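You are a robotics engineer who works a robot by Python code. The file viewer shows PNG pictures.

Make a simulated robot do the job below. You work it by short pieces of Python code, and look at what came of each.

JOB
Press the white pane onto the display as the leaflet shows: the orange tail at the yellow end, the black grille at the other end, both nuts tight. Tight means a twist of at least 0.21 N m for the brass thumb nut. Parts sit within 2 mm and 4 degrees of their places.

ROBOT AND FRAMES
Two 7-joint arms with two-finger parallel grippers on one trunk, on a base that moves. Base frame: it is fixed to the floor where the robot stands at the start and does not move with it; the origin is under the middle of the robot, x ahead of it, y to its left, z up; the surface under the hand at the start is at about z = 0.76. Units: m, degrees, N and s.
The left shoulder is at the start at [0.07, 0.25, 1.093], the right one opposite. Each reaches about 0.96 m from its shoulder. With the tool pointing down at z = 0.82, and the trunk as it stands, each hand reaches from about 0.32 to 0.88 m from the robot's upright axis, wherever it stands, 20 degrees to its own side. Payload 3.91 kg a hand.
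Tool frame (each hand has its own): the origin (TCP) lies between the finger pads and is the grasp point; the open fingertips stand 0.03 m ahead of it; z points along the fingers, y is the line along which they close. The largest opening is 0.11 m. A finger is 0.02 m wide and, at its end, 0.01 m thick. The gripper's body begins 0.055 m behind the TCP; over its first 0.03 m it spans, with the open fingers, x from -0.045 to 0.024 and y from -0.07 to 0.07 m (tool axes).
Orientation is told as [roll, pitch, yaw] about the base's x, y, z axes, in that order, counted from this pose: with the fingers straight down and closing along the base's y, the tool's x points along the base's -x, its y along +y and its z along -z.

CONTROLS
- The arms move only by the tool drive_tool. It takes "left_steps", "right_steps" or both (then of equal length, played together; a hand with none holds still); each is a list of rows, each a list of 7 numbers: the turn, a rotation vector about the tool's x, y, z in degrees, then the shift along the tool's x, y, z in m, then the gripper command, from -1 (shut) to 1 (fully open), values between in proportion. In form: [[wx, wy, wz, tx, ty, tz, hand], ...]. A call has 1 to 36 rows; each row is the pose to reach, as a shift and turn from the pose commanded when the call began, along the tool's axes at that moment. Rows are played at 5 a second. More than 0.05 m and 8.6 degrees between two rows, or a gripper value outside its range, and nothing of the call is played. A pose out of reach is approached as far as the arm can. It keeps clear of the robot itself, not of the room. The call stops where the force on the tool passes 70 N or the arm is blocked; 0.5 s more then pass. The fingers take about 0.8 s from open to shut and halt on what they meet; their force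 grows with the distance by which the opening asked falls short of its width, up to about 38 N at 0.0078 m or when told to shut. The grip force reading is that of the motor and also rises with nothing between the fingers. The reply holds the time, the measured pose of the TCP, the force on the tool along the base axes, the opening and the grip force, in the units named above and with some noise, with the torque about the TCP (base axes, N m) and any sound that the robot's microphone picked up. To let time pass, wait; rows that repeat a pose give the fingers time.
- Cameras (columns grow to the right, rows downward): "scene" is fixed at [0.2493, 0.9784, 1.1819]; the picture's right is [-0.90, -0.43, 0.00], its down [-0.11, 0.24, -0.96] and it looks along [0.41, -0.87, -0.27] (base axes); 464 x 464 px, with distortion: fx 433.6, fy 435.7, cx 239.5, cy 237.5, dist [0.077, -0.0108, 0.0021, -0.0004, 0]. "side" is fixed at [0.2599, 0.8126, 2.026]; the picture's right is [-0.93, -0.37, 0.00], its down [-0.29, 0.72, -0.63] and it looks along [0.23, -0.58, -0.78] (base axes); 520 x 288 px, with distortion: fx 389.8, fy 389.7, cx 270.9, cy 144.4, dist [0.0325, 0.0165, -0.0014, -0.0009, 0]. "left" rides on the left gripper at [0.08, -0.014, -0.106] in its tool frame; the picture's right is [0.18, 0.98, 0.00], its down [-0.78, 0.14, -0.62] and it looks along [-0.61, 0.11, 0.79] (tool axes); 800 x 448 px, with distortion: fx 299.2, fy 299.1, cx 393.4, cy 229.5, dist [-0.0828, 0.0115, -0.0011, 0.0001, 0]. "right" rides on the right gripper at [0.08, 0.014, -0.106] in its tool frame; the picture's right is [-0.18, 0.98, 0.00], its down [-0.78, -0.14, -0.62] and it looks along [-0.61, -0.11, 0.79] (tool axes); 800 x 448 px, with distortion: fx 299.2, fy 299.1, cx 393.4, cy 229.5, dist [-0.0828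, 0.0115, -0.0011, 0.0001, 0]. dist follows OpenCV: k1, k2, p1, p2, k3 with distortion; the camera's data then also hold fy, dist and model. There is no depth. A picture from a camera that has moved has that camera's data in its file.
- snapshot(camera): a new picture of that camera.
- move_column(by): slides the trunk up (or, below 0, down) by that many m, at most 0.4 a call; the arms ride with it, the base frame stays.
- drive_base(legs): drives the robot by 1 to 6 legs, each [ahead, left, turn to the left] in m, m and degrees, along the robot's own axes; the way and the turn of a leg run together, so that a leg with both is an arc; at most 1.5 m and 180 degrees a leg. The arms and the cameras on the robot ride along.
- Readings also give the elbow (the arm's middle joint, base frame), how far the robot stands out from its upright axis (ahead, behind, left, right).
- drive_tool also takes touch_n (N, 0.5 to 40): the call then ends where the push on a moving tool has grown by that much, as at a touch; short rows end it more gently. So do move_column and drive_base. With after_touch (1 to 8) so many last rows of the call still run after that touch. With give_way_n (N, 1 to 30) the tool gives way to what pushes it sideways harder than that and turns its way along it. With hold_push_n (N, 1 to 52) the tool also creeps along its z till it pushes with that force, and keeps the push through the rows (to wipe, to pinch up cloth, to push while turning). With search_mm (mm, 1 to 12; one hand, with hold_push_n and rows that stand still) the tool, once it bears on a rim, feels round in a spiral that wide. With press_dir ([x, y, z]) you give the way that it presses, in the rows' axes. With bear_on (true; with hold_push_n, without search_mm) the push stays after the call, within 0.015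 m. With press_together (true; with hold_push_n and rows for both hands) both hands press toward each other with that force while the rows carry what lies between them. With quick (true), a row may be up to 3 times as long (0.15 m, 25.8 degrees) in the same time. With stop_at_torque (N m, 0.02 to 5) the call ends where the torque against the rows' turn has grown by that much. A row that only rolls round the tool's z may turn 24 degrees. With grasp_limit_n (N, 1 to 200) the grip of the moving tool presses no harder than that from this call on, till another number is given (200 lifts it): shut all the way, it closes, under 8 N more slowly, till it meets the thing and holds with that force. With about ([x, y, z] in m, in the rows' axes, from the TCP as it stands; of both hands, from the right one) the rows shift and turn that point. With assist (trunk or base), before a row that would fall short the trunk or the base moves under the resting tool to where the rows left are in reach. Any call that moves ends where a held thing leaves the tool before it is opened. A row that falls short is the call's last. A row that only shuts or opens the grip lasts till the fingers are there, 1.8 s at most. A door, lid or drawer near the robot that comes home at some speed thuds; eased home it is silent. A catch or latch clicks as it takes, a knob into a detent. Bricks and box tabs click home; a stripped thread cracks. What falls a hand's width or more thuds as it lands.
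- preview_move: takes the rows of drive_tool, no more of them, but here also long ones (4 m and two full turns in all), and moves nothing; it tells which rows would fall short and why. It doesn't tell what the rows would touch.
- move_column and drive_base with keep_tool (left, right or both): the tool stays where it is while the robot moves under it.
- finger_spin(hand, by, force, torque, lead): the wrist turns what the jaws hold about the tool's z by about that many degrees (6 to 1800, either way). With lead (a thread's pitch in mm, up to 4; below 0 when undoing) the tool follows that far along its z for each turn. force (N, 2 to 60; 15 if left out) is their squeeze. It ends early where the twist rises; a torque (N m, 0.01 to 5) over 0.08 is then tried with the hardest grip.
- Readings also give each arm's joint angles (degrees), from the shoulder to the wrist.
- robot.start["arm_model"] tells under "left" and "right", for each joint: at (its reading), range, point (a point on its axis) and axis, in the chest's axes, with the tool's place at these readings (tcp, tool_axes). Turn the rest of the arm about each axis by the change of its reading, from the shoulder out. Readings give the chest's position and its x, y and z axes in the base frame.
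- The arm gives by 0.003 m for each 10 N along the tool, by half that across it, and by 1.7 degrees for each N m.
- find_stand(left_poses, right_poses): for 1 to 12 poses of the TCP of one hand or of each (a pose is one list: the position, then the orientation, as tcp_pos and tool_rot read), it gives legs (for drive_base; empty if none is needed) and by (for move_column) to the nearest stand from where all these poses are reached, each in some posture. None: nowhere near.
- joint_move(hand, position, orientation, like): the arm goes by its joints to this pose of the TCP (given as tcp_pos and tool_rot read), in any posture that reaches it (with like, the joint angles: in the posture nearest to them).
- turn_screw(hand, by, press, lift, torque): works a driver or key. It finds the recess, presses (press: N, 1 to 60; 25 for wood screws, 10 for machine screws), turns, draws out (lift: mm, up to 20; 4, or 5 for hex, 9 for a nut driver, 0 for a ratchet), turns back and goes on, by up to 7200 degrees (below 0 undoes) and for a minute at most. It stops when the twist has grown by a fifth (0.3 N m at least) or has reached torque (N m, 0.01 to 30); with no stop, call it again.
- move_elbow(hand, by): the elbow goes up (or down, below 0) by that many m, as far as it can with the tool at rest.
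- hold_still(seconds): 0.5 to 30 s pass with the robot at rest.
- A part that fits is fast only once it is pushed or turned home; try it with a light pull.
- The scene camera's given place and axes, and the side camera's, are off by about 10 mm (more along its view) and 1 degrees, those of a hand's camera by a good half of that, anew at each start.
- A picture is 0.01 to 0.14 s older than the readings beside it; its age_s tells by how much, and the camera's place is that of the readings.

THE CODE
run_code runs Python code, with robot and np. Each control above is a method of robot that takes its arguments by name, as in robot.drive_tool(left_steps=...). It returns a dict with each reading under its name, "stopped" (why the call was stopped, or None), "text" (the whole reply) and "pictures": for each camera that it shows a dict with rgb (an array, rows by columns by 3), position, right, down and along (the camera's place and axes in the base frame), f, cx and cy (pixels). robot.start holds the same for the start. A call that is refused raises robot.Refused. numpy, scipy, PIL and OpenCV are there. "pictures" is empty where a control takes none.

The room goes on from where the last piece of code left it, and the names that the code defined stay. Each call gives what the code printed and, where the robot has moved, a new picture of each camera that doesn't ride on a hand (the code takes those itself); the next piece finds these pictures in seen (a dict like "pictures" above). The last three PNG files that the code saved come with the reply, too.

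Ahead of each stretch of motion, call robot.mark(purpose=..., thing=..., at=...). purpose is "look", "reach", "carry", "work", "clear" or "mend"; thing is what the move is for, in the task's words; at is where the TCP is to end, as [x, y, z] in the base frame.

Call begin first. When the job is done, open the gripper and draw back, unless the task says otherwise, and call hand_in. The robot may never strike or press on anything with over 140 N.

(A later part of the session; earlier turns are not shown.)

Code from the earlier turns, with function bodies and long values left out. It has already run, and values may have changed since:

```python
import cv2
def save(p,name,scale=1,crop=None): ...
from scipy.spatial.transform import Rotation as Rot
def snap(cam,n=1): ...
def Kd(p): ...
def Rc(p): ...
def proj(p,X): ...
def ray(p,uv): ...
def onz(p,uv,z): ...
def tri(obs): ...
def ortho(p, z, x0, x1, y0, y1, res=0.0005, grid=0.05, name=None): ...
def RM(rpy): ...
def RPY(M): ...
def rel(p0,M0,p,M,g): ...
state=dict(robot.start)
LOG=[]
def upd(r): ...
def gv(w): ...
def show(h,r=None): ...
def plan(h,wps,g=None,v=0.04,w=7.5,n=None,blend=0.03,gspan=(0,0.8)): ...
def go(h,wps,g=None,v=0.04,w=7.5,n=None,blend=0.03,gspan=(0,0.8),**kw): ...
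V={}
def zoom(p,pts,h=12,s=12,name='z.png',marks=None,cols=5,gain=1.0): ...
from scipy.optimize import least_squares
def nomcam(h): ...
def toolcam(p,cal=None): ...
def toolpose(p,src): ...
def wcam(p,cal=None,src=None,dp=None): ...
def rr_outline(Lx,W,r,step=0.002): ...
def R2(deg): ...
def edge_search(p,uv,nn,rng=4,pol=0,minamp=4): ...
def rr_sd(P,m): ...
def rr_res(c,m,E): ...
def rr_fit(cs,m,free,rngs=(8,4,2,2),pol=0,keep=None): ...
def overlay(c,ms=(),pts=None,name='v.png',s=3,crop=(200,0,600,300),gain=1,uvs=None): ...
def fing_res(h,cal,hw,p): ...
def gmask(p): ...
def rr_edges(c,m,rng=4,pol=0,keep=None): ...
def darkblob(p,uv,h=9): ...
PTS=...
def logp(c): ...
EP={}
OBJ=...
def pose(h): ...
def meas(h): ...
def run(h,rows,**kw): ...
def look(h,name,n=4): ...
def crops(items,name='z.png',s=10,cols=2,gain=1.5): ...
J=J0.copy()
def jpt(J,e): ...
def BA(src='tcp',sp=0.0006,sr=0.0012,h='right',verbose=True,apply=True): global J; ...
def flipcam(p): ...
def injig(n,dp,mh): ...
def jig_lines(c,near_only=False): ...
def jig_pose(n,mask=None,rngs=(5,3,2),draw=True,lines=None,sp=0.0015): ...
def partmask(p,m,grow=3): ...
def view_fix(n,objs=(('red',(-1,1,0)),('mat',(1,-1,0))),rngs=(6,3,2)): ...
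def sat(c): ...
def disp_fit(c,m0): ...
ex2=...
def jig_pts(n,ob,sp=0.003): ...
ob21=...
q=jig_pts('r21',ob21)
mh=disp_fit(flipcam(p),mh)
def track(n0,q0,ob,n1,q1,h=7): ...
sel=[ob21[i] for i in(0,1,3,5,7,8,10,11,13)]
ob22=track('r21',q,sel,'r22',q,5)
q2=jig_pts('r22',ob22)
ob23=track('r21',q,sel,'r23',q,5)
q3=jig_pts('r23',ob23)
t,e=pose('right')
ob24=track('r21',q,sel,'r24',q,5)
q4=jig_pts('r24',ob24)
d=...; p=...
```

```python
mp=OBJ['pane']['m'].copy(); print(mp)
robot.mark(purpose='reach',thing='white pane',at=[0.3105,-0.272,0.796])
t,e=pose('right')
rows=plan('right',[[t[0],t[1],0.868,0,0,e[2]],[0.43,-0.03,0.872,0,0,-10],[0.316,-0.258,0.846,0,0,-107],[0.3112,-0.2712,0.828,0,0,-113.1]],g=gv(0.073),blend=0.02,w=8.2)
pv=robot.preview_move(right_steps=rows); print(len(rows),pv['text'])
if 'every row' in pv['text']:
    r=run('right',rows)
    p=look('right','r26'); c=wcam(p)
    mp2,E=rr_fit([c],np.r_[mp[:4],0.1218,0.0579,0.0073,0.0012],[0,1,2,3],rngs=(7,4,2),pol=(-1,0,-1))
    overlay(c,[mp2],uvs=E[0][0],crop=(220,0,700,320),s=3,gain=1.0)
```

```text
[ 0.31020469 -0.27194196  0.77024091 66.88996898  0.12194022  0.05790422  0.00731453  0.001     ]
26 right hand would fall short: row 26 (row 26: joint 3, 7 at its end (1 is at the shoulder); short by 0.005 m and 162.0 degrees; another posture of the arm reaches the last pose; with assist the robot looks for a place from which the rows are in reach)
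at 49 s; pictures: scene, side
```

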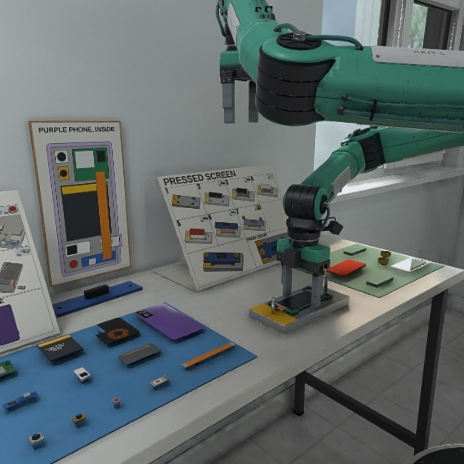

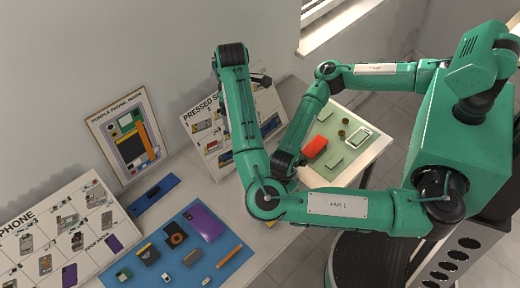

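```python
_plan=plan
def plan(*a,**k):
    rows=_plan(*a,**k)
    for i in range(1,len(rows)):
        v=np.array(rows[i][:3]); u=np.array(rows[i-1][:3])
        if np.linalg.norm(v-u)>90: rows[i][:3]=[float(x) for x in v-360*v/np.linalg.norm(v)]
    return rows
rows=plan('right',[[t[0],t[1],0.868,0,0,e[2]],[0.43,-0.03,0.872,0,0,-10],[0.316,-0.258,0.846,0,0,-107],[0.3112,-0.2712,0.828,0,0,-113.1]],g=gv(0.073),blend=0.02,w=8.2)
pv=robot.preview_move(right_steps=rows); print(len(rows),pv['text'])
if 'every row' in pv['text']:
    r=run('right',rows)
    p=look('right','r26'); c=wcam(p)
    mp2,E=rr_fit([c],np.r_[mp[:4],0.1218,0.0579,0.0073,0.0012],[0,1,2,3],rngs=(7,4,2),pol=(-1,0,-1))
    overlay(c,[mp2],uvs=E[0][0],crop=(220,0,700,320),s=3,gain=1.0)
```

```text
26 every row is in reach
t 55.1 stopped: None | right [0.3121, -0.2706, 0.8267] [-0.1, 0.1, -113.0] F [0.0, -0.2, -0.1] T [0.02, -0.04, -0.01] open 0.0735 gf 0.1 J [52.1, 68.9, -87.9, 141.1, -125.0, 80.1, 8.0] []
{"right joints allow a turn about the tool's z of": [170.0, -190.0]}
r26 cam [ 0.3133 -0.271   0.8278] [  -0.04    0.12 -112.93] cmd [ 0.3112 -0.2712  0.828 ] [   0.     0.  -113.1] avg [ 0.3122 -0.2709  0.8275]
fit [ 0.31   -0.273   0.7713 66.7783  0.1218  0.0579  0.0073  0.0012] n 164 med 0.13
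at 55 s; pictures: scene, side, v.png
```

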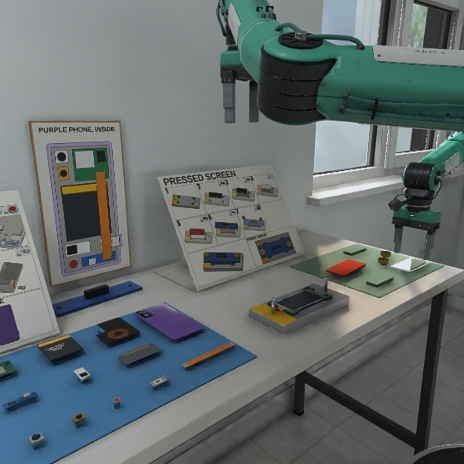

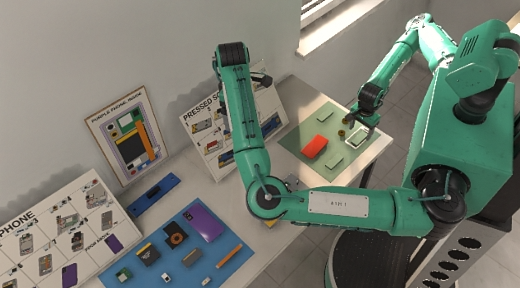

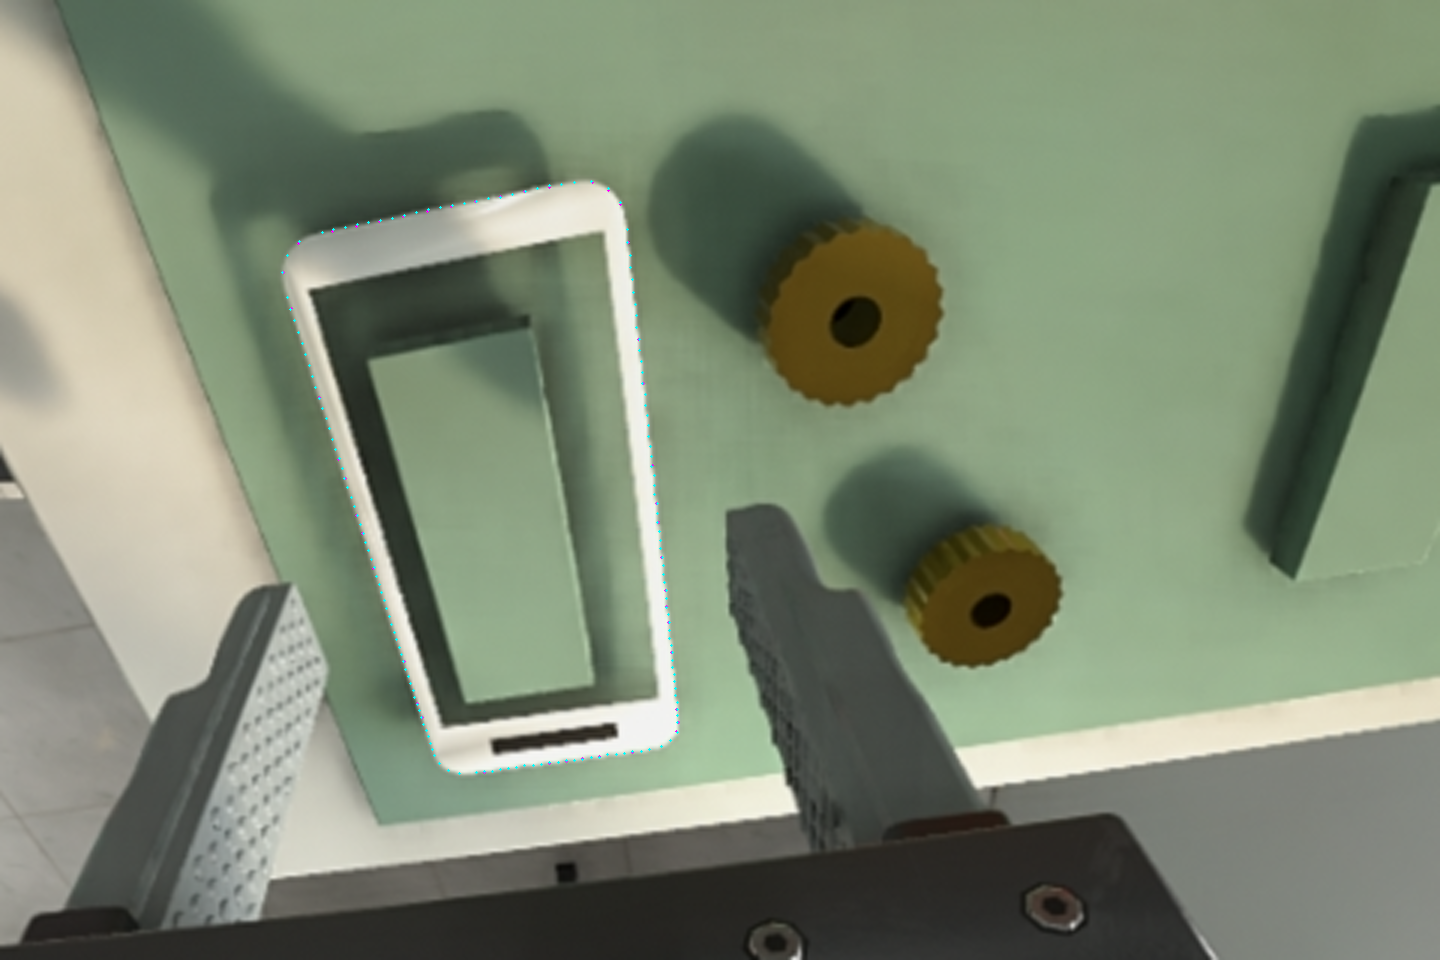

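```python
PTS['nut2']['r26']=darkblob(p,(505,107),12); PTS['nut1']['r26']=darkblob(p,(550,203),10); EP['r26']=E[0]
t,e=pose('right'); dl=np.r_[mp2[:2],mp2[2]+0.0260]-p['tcp']; dl[:2]*=0.8; print(dl)
r=go('right',[[*(t+dl+[0,0,0.012]),0,0,-113.2],[*(t+dl),0,0,-113.2]],g=gv(0.069),v=0.02,blend=0.01)
p=look('right','r27')
PW=(-1,0,-1)
mh,E=rr_fit([flipcam(p)],np.r_[0,0,-0.025,0,mp2[4:]],[0,1,2,3],rngs=(6,3,2),pol=PW)
if abs(mh[1])<0.0015 and -0.0257<mh[2]<-0.0238:
    r=run('right',[[0,0,0,0,0,0,-1]],grasp_limit_n=12)
    p=look('right','r28')
    mh,E=rr_fit([flipcam(p)],mh,[0,1,2,3],rngs=(4,3,2),pol=PW)
overlay(flipcam(p),[mh],uvs=E[0][0],crop=(260,30,520,310),s=4,gain=1.0);
```

```text
[-0.0017646  -0.00163193 -0.03022874]
t 56.2 stopped: None | right [0.3099, -0.2706, 0.796] [-0.2, 0.2, -113.0] F [-1.5, -0.5, -0.2] T [-0.01, -0.01, -0.01] open 0.0701 gf 0.1 J [49.0, 67.8, -89.5, 138.3, -129.0, 77.4, 7.7] []
{"right joints allow a turn about the tool's z of": [170.0, -200.0]}
r27 cam [ 0.312  -0.2717  0.7977] [  -0.1     0.16 -112.85] cmd [ 0.3094 -0.2728  0.7978] [   0.     0.  -113.2] avg [ 0.3104 -0.2717  0.7972]
fit [-0.0012  0.0002 -0.0264 -0.2291  0.1218  0.0579  0.0073  0.0012] n 161 med 0.11
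at 56 s; pictures: scene, side, v.png
```

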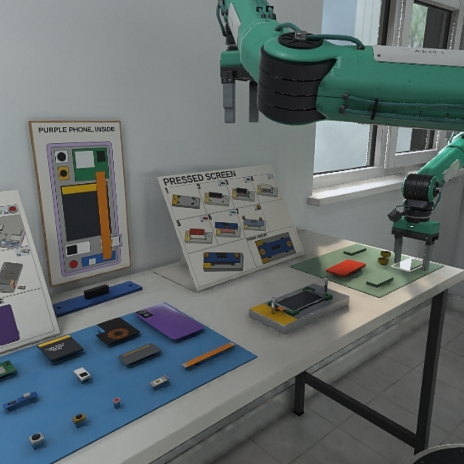

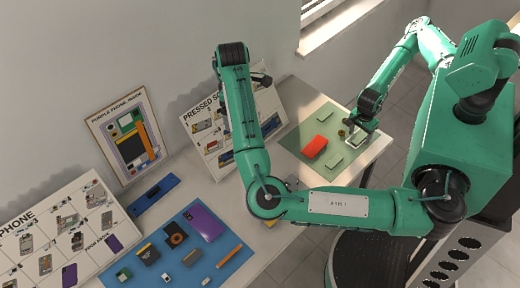

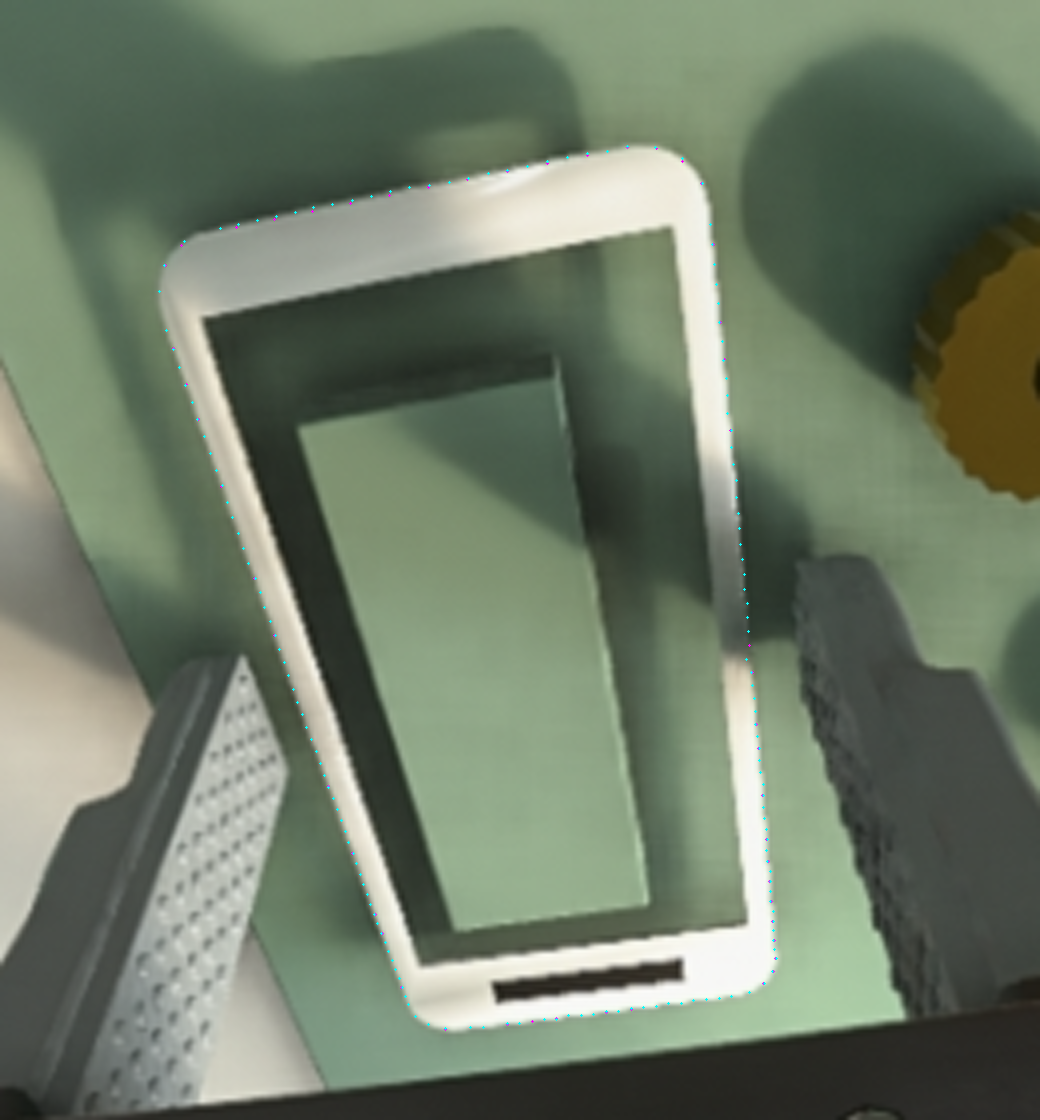

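```python
r=run('right',[[0,0,0,-0.0008,0,0.0015,gv(0.064)],[0,0,0,-0.0008,0,0.0015,-1]],grasp_limit_n=12)
p=look('right','r28')
mh,E=rr_fit([flipcam(p)],np.r_[-0.0003,0.0002,-0.025,0,mh[4:]],[0,1,2,3],rngs=(4,3,2),pol=PW)
if mh[2]>-0.0258 and state['right_opening']>0.057:
    robot.mark(purpose='carry',thing='white pane',at=[0.505,0.123,0.816])
    t,e=pose('right')
    r=go('right',[[t[0],t[1],t[2]+0.012,0,0,e[2]]],v=0.006)
    p=look('right','r29')
    mh,E=rr_fit([flipcam(p)],mh,[0,1,2,3],rngs=(4,3,2),pol=PW)
overlay(flipcam(p),[mh],uvs=E[0][0],crop=(260,30,520,310),s=4,gain=1.0);
```

```text
t 57.6 stopped: None | right [0.3092, -0.2722, 0.7965] [-0.2, 0.1, -113.3] F [0.2, -0.3, 0.5] T [0.02, -0.01, -0.01] open 0.0574 gf 10.3 J [48.7, 67.9, -89.5, 138.3, -129.2, 77.3, 8.0] []
{"right joints allow a turn about the tool's z of": [170.0, -200.0]}
r28 cam [ 0.3106 -0.2724  0.7963] [  -0.19   -0.1  -113.25] cmd [ 0.3091 -0.2736  0.7963] [   0.     0.  -113.2] avg [ 0.3096 -0.2727  0.7964]
fit [ 0.0001  0.0001 -0.0253  0.1211  0.1218  0.0579  0.0073  0.0012] n 115 med 0.1
t 58.9 stopped: None | right [0.3108, -0.2724, 0.8077] [-0.2, 0.1, -113.3] F [0.3, -0.3, 0.3] T [-0.04, 0.02, -0.01] open 0.0571 gf 10.7 J [49.6, 68.5, -88.6, 139.4, -127.7, 78.4, 7.9] []
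{"right joints allow a turn about the tool's z of": [170.0, -190.0]}
r29 cam [ 0.3114 -0.2727  0.8079] [  -0.06    0.08 -113.19] cmd [ 0.3091 -0.2736  0.8083] [   0.     0.  -113.2] avg [ 0.3104 -0.2729  0.808 ]
fit [ 0.      0.     -0.0255  0.1252  0.1218  0.0579  0.0073  0.0012] n 119 med 0.13
at 59 s; pictures: scene, side, v.png
```

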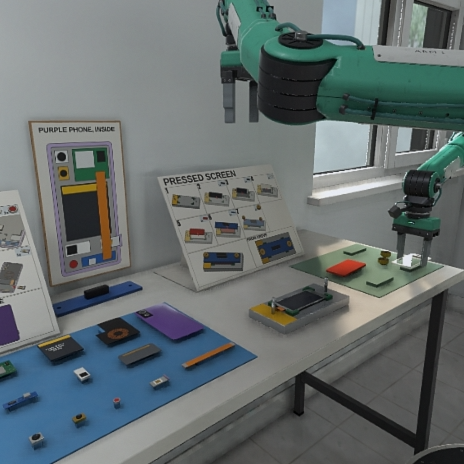

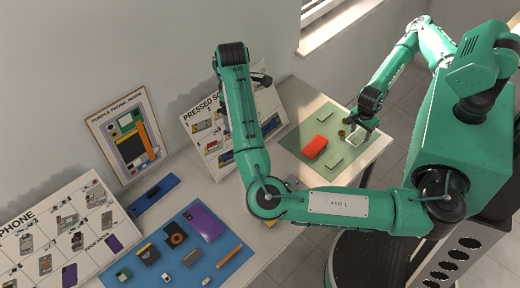

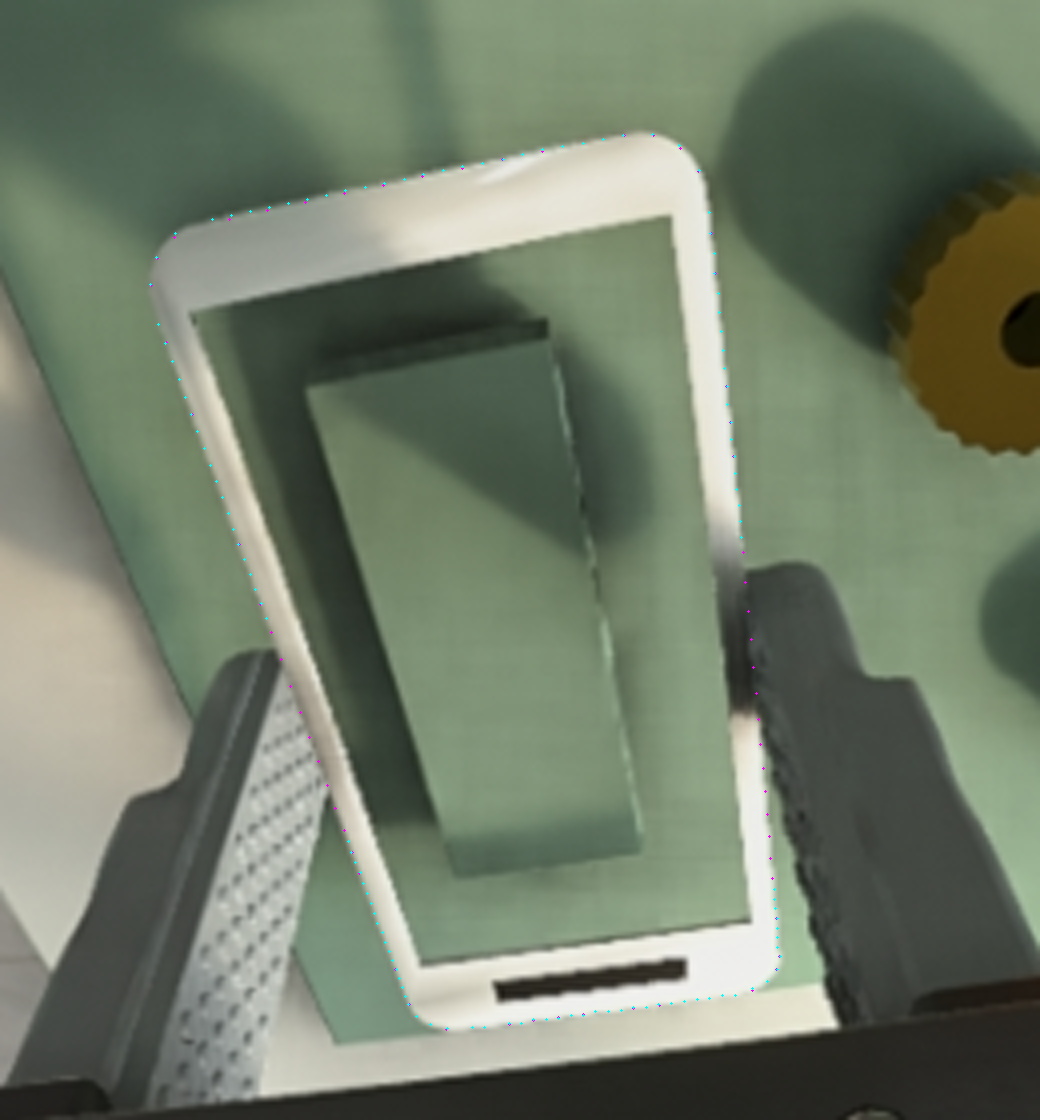

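```python
r=upd(robot.hold_still(seconds=1.0)); show('right',r)
p=look('right','r30')
mh2,E=rr_fit([flipcam(p)],mh,[0,1,2,3],rngs=(4,3,2),pol=PW)
def tiltfit(c,m,E):
    def cam(x):
        q=dict(c); M=Rot.from_euler('xy',x[4:6],degrees=True).as_matrix(); o=np.r_[x[:3]]
        q['position']=o+M.T@(c['position']-o)
        for k in('right','down','along'): q[k]=M.T@c[k]
        return q
    s=least_squares(lambda x:rr_res(cam(x),np.r_[x[:4],m[4:]],E),np.r_[m[:4],0,0],x_scale=[1e-3]*3+[1]*3,loss='soft_l1',f_scale=0.3); print('tilt fit',s.x.round(4)); return s.x
for n in('r27','r28','r29','r30'):
    m_,E=rr_fit([flipcam(V[n])],mh,[0,1,2,3],rngs=(4,3,2),pol=PW); tiltfit(flipcam(V[n]),m_,E[0])
print([ (l['clock'],l['right_opening'],l['right_grip_force']) for l in LOG])
```

```text
t 59.9 stopped: None | right [0.3109, -0.2724, 0.8075] [-0.2, 0.1, -113.3] F [-0.6, -0.1, -0.4] T [-0.01, 0.02, -0.01] open 0.0571 gf 10.1 J [49.6, 68.5, -88.6, 139.3, -127.7, 78.4, 7.9] []
r30 cam [ 0.3115 -0.2726  0.8077] [  -0.07    0.06 -113.19] cmd [ 0.3091 -0.2736  0.8083] [   0.     0.  -113.2] avg [ 0.3105 -0.2728  0.8078]
fit [ 0.      0.     -0.0255  0.1258  0.1218  0.0579  0.0073  0.0012] n 119 med 0.12
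fit [-0.0012  0.0002 -0.0264 -0.2291  0.1218  0.0579  0.0073  0.0012] n 161 med 0.11
tilt fit [-0.0012  0.0002 -0.0264 -0.2334 -0.1371 -0.0358]
fit [ 0.0001  0.0001 -0.0253  0.1211  0.1218  0.0579  0.0073  0.0012] n 115 med 0.1
tilt fit [ 0.0001  0.0001 -0.0252  0.1043 -0.1216 -0.1457]
fit [ 0.      0.     -0.0255  0.1252  0.1218  0.0579  0.0073  0.0012] n 119 med 0.13
tilt fit [ 0.      0.     -0.0253  0.1059 -0.1765 -0.1637]
fit [ 0.      0.     -0.0255  0.1258  0.1218  0.0579  0.0073  0.0012] n 119 med 0.12
tilt fit [ 0.      0.     -0.0253  0.1057 -0.1696 -0.1705]
[(2.0, 0.11, 0.1), (5.6, 0.0939, 0.1), (7.6, 0.0752, 0.0), (8.9, 0.072, 0.0), (10.8, 0.0576, 11.4), (14.0, 0.0576, 11.3), (15.5, 0.0576, 11.2), (17.0, 0.0576, 11.2), (18.5, 0.0576, 11.2), (20.2, 0.0576, 11.7), (21.1, 0.0576, 11.7), (21.8, 0.0705, 0.1), (24.5, 0.0763, 0.0), (25.8, 0.0692, 0.1), (27.6, 0.0571, 11.2), (28.9, 0.0451, 0.1), (32.8, 0.0745, 0.2), (34.0, 0.0745, 0.0), (36.0, 0.0575, 11.0), (37.2, 0.0575, 11.3), (43.4, 0.0575, 11.3), (44.8, 0.0575, 11.4), (46.6, 0.0575, 11.4), (47.5, 0.0575, 11.3), (48.3, 0.0575, 11.2), (48.8, 0.0704, 0.2), (55.1, 0.0735, 0.1), (56.2, 0.0701, 0.1), (57.6, 0.0574, 10.3), (58.9, 0.0571, 10.7), (59.9, 0.0571, 10.1)]
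at 60 s; pictures: scene, side
```

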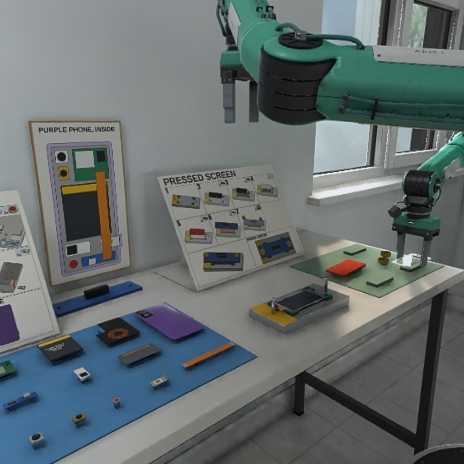

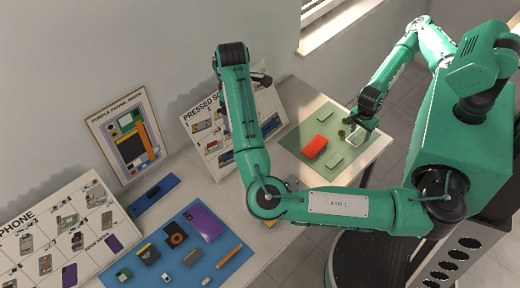

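```python
t,e=pose('right')
r=go('right',[[t[0]+0.004,t[1]+0.01,0.832,0,0,e[2]],[0.42,-0.05,0.861,0,0,-112.8],[0.5042,0.1222,0.861,0,0,-112.8],[0.5042,0.1222,0.8205,0,0,-112.8]],v=0.022,blend=0.025)
p=look('right','r31',6)
if not r['stopped']:
    mh2,E=rr_fit([flipcam(p)],mh,[0,1,2,3],rngs=(2,2),pol=PW)
    q=jig_pose('r31',partmask(p,mh2,2),rngs=(7,4,2)); d,da=injig('r31',q,mh)
```

```text
t 66.0 stopped: None | right [0.5041, 0.1231, 0.8211] [0.0, 0.2, -112.8] F [0.4, 0.4, -0.1] T [0.01, -0.02, 0.0] open 0.0571 gf 10.5 J [64.0, 1.8, -85.8, 85.1, -116.5, 90.5, 14.9] []
{"right joints allow a turn about the tool's z of": [180.0, -190.0]}
r31 cam [0.5053 0.1235 0.8213] [   0.02    0.23 -112.77] cmd [0.5042 0.1222 0.8205] [   0.     0.  -112.8] avg [0.5045 0.1229 0.821 ]
fit [ 0.0009  0.     -0.025   0.1793  0.1218  0.0579  0.0073  0.0012] n 118 med 0.16
jig_pose r31 102 cost 4.1 [0.25 0.26 0.36] [0.01 0.   0.07] tcp [0.5048 0.1232 0.8213]
part - nest: world [ 0.07  0.74 18.58] uv [0.7  0.22] ang 0.13 tool [  -0.      0.16 -112.72]
at 66 s; pictures: scene, side, v.png
```

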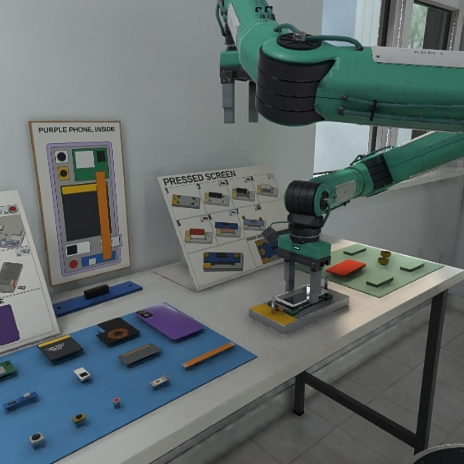

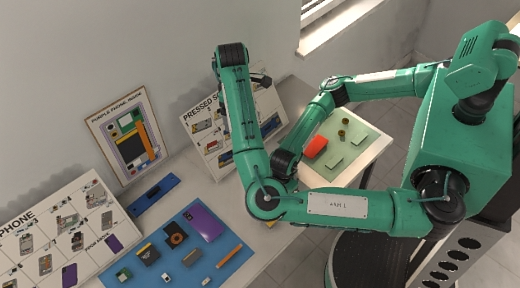

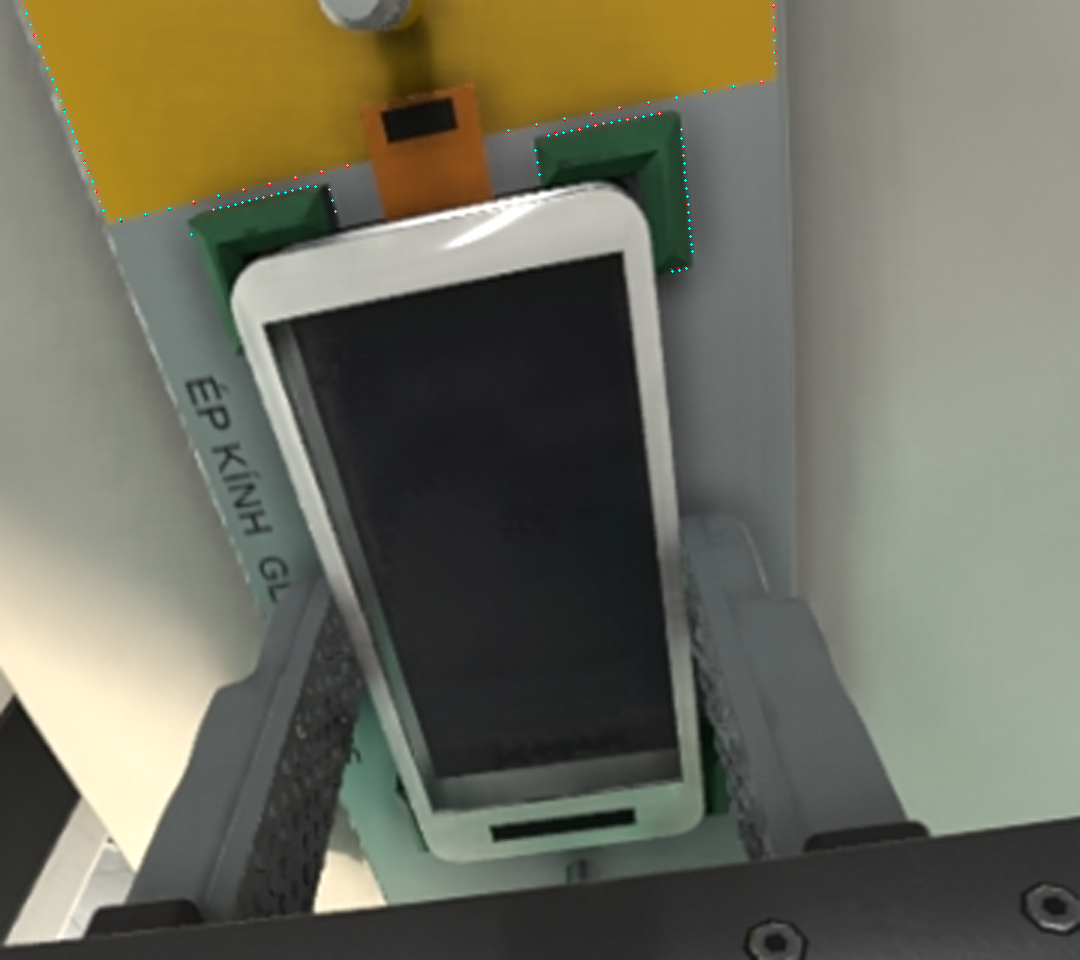

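```python
t,e=pose('right')
r=go('right',[[t[0],t[1]-0.0004,t[2]-0.0052,0,0,e[2]-0.02]],v=0.002,touch_n=3)
p=look('right','r32',6)
q=jig_pose('r32',partmask(p,mh,2),rngs=(5,3,2)); d,da=injig('r32',q,mh)
if np.abs(d[:2]@R2(J[3])).max()<0.00055 and abs(da)<0.35:
    robot.mark(purpose='clear',thing='white pane',at=[0.505,0.123,0.87])
    r=run('right',[[0,0,0,0,0,0,gv(0.070)]])
    p=look('right','r33',8)
    save(p,'r.png',4,(220,0,560,320))
```

```text
t 67.3 stopped: None | right [0.5038, 0.122, 0.8167] [0.0, 0.2, -112.8] F [0.8, -0.3, -0.2] T [0.0, 0.03, -0.01] open 0.0571 gf 10.4 J [63.7, 1.8, -86.1, 84.8, -116.8, 90.1, 14.7] []
{"right joints allow a turn about the tool's z of": [180.0, -190.0]}
r32 cam [0.505  0.1234 0.8164] [   0.05    0.21 -112.68] cmd [0.5042 0.1218 0.8153] [   0.      0.   -112.82] avg [0.5043 0.1224 0.8161]
jig_pose r32 121 cost 9.1 [ 0.12  0.31 -0.09] [0.03 0.02 0.01] tcp [0.5044 0.1227 0.816 ]
part - nest: world [-0.28  0.25 13.3 ] uv [0.12 0.35] ang 0.1 tool [  -0.01    0.15 -112.75]
t 67.9 stopped: None | right [0.5048, 0.123, 0.8148] [0.0, 0.2, -112.8] F [0.2, 0.9, 0.1] T [-0.02, 0.01, 0.01] open 0.0702 gf 0.1 J [63.7, 1.9, -86.1, 84.7, -116.7, 90.1, 14.7] []
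{'left_mean force': [0.25, -0.34, 0.01], 'right_mean force': [0.34, -0.45, -0.16], "right joints allow a turn about the tool's z of": [180.0, -190.0]}
r33 cam [0.5046 0.1215 0.8159] [   0.02    0.16 -112.87] cmd [0.5042 0.1218 0.8153] [   0.      0.   -112.82] avg [0.5045 0.1221 0.8153]
at 68 s; pictures: scene, side, v.png, r.png
```

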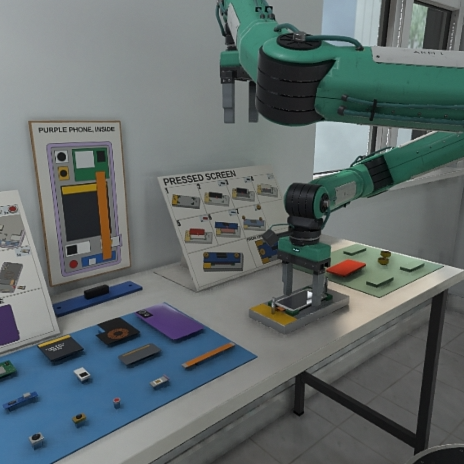

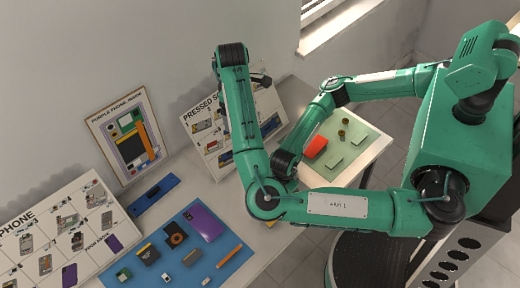

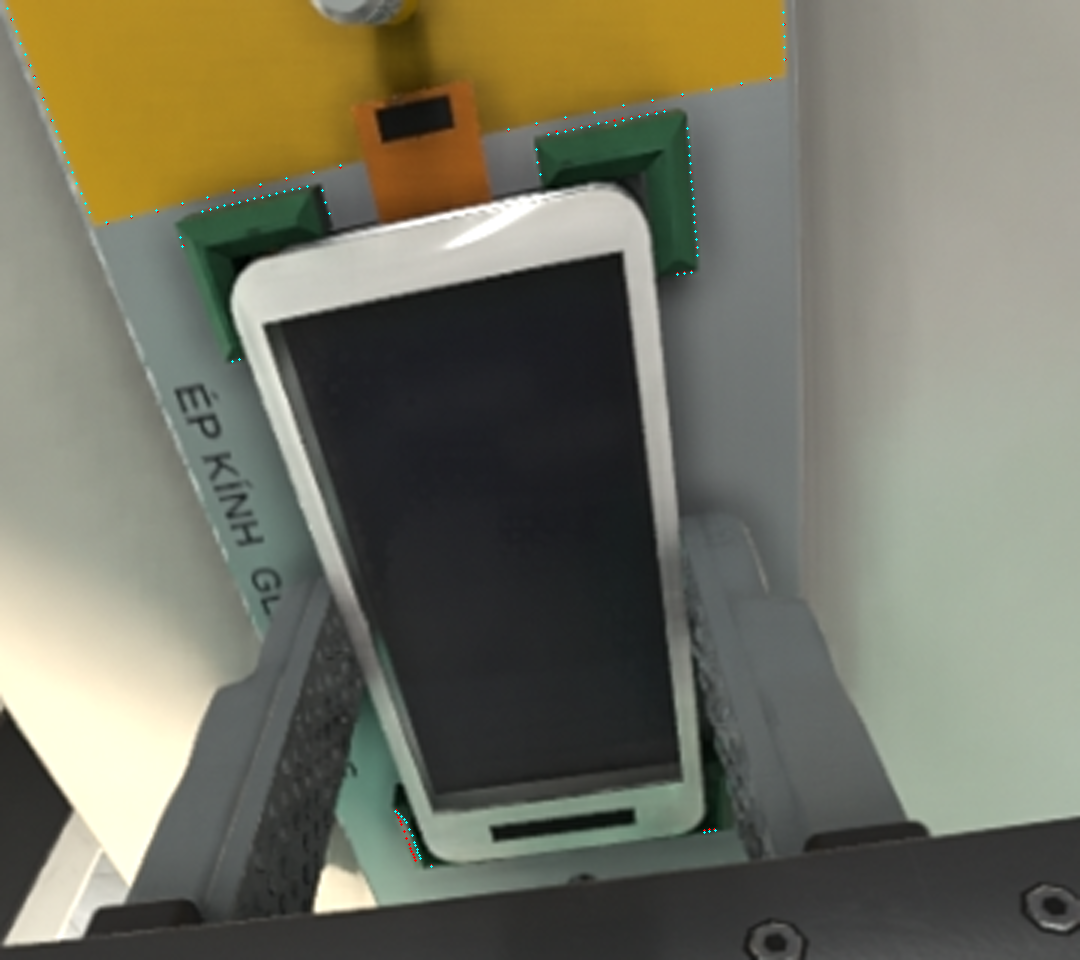

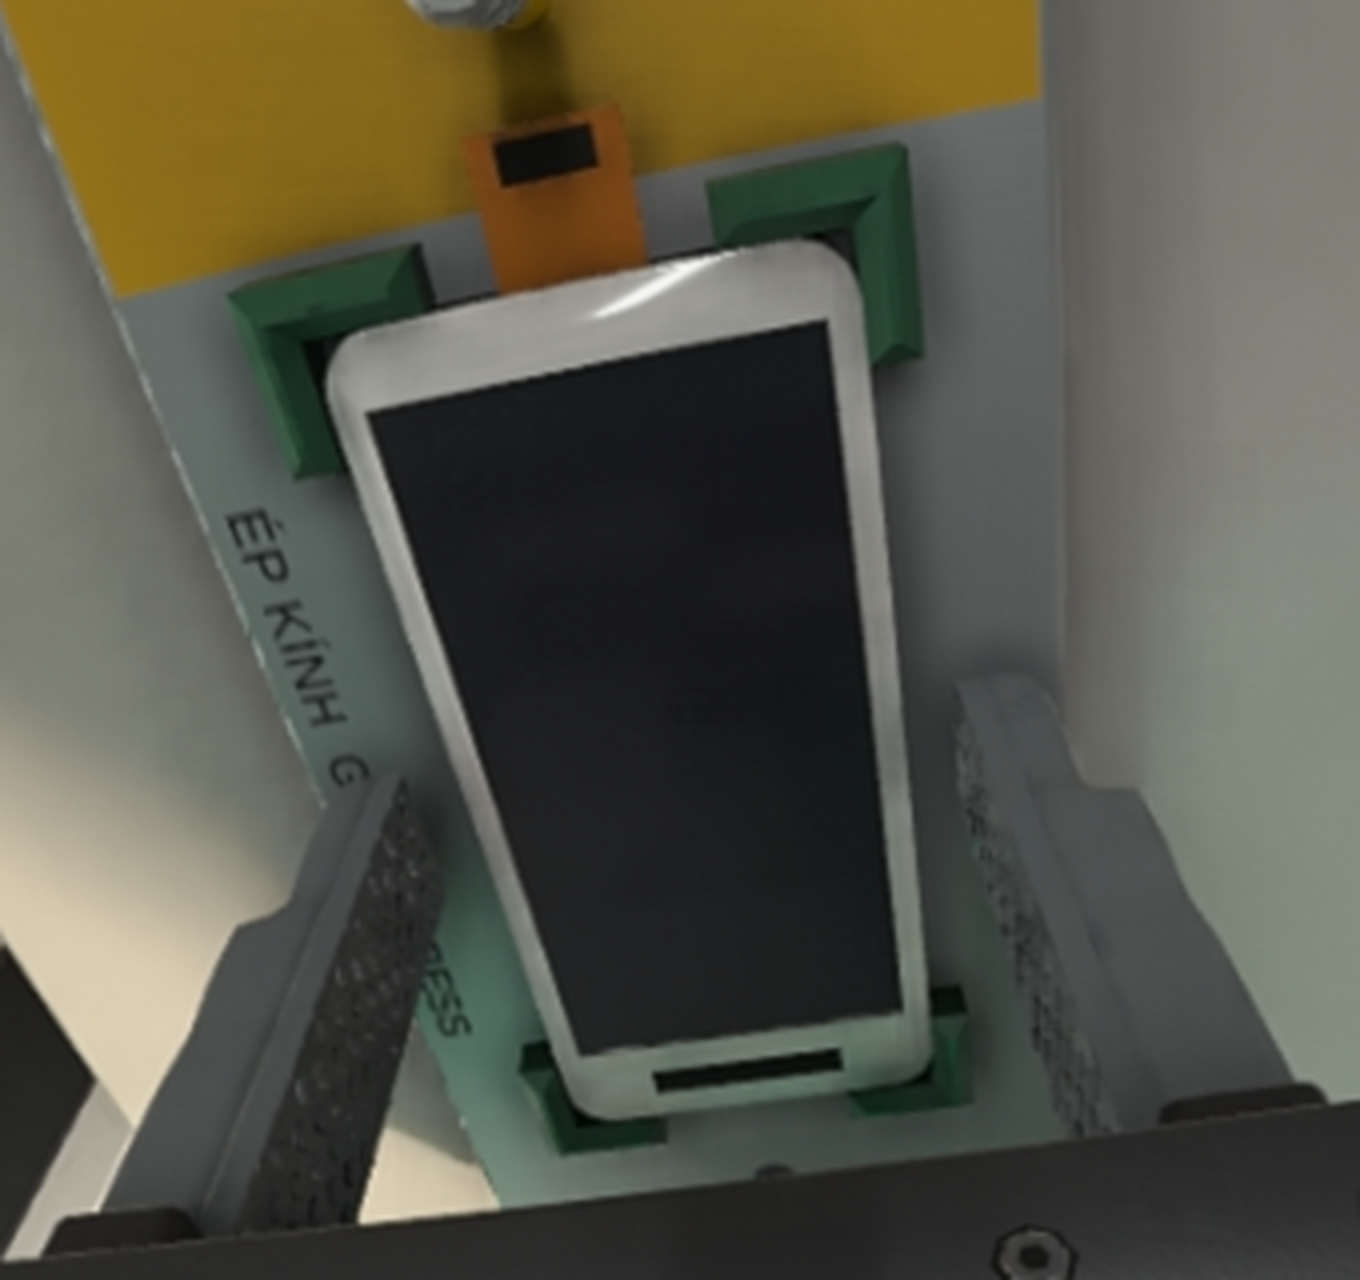

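```python
m_,E=rr_fit([flipcam(p)],np.r_[0,0,-0.0315,0,mh[4:]],[0,1,2,3],rngs=(4,3,2),pol=PW); tiltfit(flipcam(p),m_,E[0])
q=jig_pose('r33',partmask(p,m_,2),rngs=(5,3,2),draw=False); d,da=injig('r33',q,m_)
mr=OBJ['red']['m'].copy(); print(mr)
if d[2]<0.0082:
    robot.mark(purpose='reach',thing='red pad',at=[0.465,-0.159,0.799])
    t,e=pose('right')
    r=go('right',[[t[0],t[1],0.868,0,0,e[2]],[0.48,-0.03,0.868,0,0,-110],[0.4655,-0.158,0.832,0,0,-107.7]],g=gv(0.074),blend=0.025)
    p=look('right','r34'); c=wcam(p)
    mr2,E=rr_fit([c],np.r_[mr[:4],0.1218,0.0579,0.0073,0.005],[0,1,2,3],rngs=(8,4,2),pol=(-1,1,0))
    overlay(c,[mr2],uvs=E[0][0],crop=(220,0,700,320),s=3,gain=1.0)
```

```text
fit [ 0.0004  0.0001 -0.0317 -0.1151  0.1218  0.0579  0.0073  0.0012] n 164 med 0.11
tilt fit [ 0.0004  0.     -0.0317 -0.1247  0.3575 -0.0666]
jig_pose r33 146 cost 9.3 [ 0.33 -0.12  0.38] [ 0.13 -0.01  0.08] tcp [0.5049 0.122  0.8157]
part - nest: world [ 0.3  -0.06  6.75] uv [ 0.06 -0.3 ] ang -0.14 tool [  -0.04    0.24 -112.75]
[ 0.46496552 -0.15911435  0.77399931 72.33210626  0.12196445  0.05784739  0.00732415  0.003     ]
t 71.1 stopped: None | right [0.4647, -0.1563, 0.8316] [-0.2, 0.2, -107.9] F [0.1, 0.9, 0.6] T [-0.02, -0.02, 0.0] open 0.0732 gf 0.1 J [61.1, 42.8, -83.4, 117.4, -114.8, 87.7, 1.7] []
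{"right joints allow a turn about the tool's z of": [190.0, -180.0]}
r34 cam [ 0.4647 -0.1574  0.8317] [  -0.12    0.18 -107.83] cmd [ 0.4655 -0.158   0.832 ] [   0.     0.  -107.7] avg [ 0.465  -0.1572  0.8318]
fit [ 0.4651 -0.1594  0.7743 72.427   0.1218  0.0579  0.0073  0.005 ] n 164 med 0.11
at 71 s; pictures: scene, side, v.png
```

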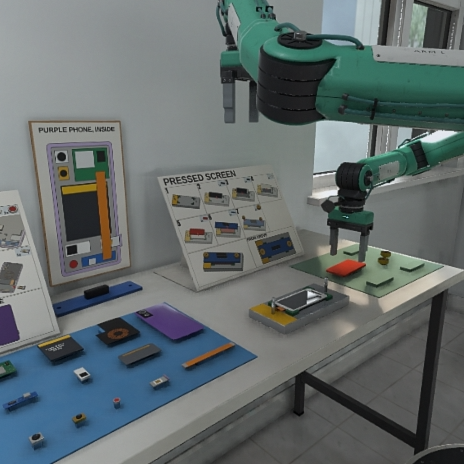

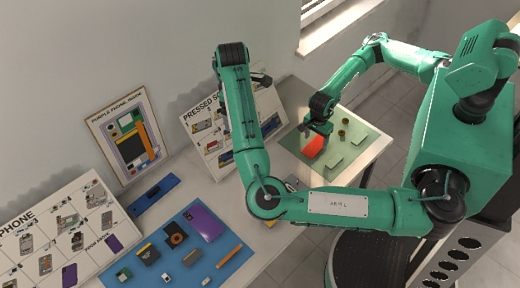

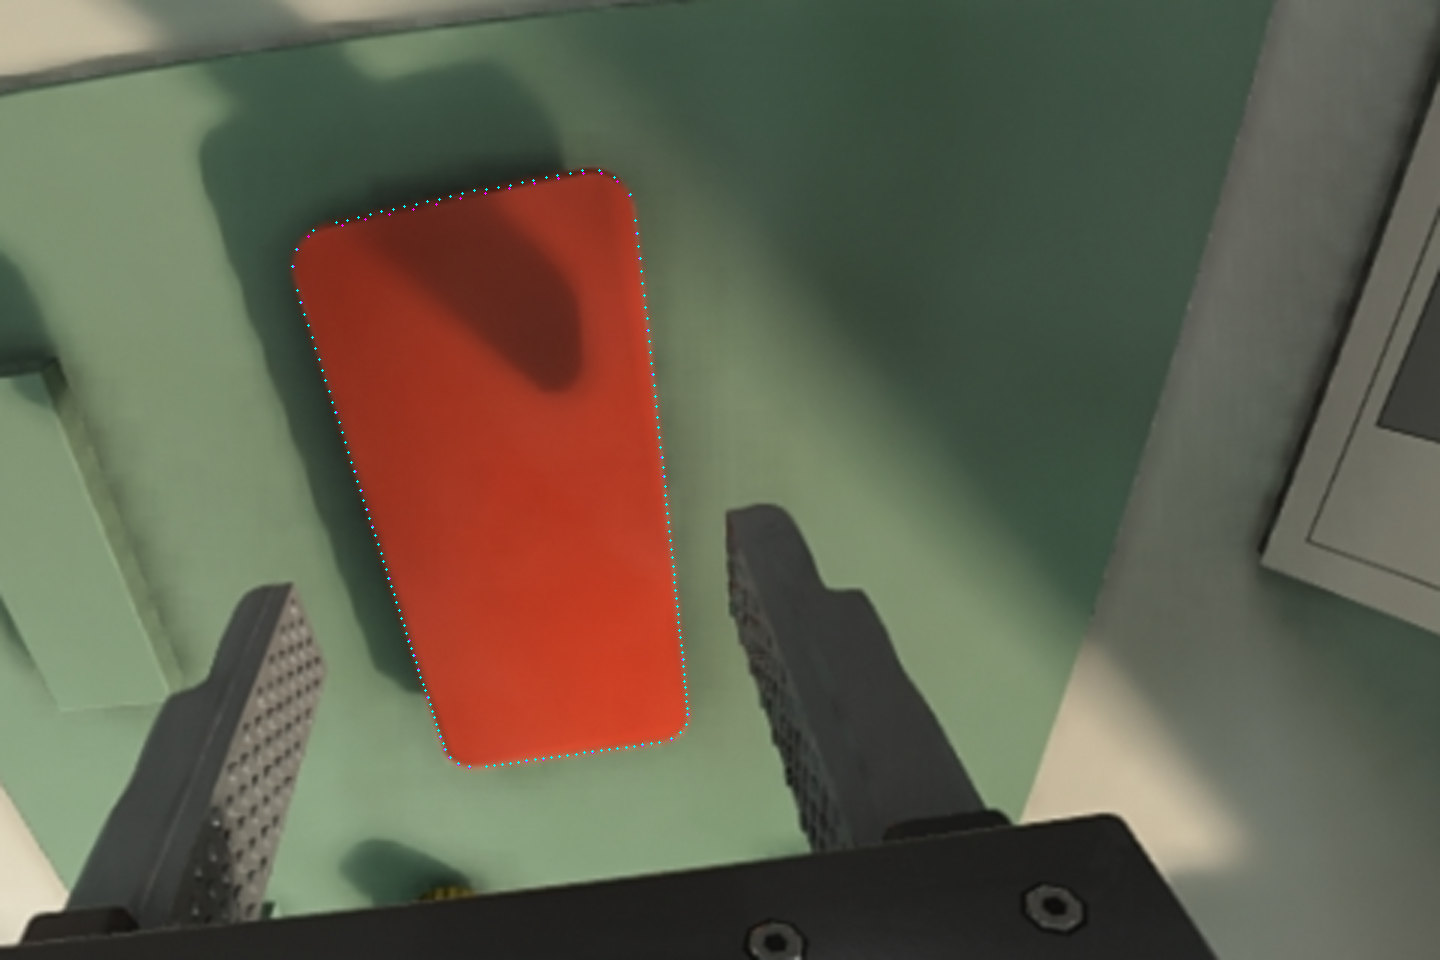

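```python
PR=(-1,1,0)
t,e=pose('right'); dl=np.r_[mr2[:2],mr2[2]+0.0250]-p['tcp']; dl[:2]*=0.85; print(dl)
r=go('right',[[*(t+dl+[0,0,0.012]),0,0,-107.6],[*(t+dl),0,0,-107.6]],g=gv(0.068),v=0.02,blend=0.01)
p=look('right','r35')
mh,E=rr_fit([flipcam(p)],np.r_[0,0,-0.025,0,mr2[4:]],[0,1,2,3],rngs=(6,3,2),pol=PR)
if abs(mh[1])<0.0015 and -0.0259<mh[2]<-0.023:
    r=run('right',[[0,0,0,0,0,0,-1]],grasp_limit_n=14)
    p=look('right','r36')
    mh,E=rr_fit([flipcam(p)],mh,[0,1,2,3],rngs=(4,3,2),pol=PR)
overlay(flipcam(p),[mh],uvs=E[0][0],crop=(260,30,520,310),s=4,gain=1.0);
```

```text
[ 0.00011553 -0.00186341 -0.03245356]
t 72.5 stopped: None | right [0.4663, -0.1588, 0.7976] [0.0, 0.4, -107.4] F [-0.3, 1.1, 0.7] T [0.03, 0.01, -0.02] open 0.067 gf 0.1 J [58.5, 42.5, -84.9, 114.8, -118.2, 84.3, -0.1] []
{"right joints allow a turn about the tool's z of": [200.0, -180.0]}
r35 cam [ 0.4667 -0.1604  0.7973] [  -0.06    0.5  -107.4 ] cmd [ 0.4656 -0.1599  0.7995] [   0.     0.  -107.6] avg [ 0.4662 -0.1597  0.7982]
fit [-0.0006  0.0014 -0.0233 -0.3127  0.1218  0.0579  0.0073  0.005 ] n 124 med 0.09
t 74.0 stopped: None | right [0.4667, -0.1586, 0.7977] [0.0, 0.2, -107.2] F [0.0, -0.4, 0.2] T [-0.02, 0.01, -0.02] open 0.0574 gf 11.5 J [58.6, 42.3, -85.0, 114.6, -118.1, 84.7, 0.0] []
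{'left_mean force': [0.07, 0.17, 0.04], 'right_mean force': [-0.02, -0.05, -0.03], "right joints allow a turn about the tool's z of": [200.0, -180.0]}
r36 cam [ 0.4675 -0.1592  0.799 ] [   0.15    0.06 -107.41] cmd [ 0.4656 -0.1599  0.7995] [   0.     0.  -107.6] avg [ 0.4666 -0.1592  0.7987]
fit [-0.0008  0.0001 -0.0233  0.523   0.1218  0.0579  0.0073  0.005 ] n 95 med 0.1
at 74 s; pictures: scene, side, v.png
```

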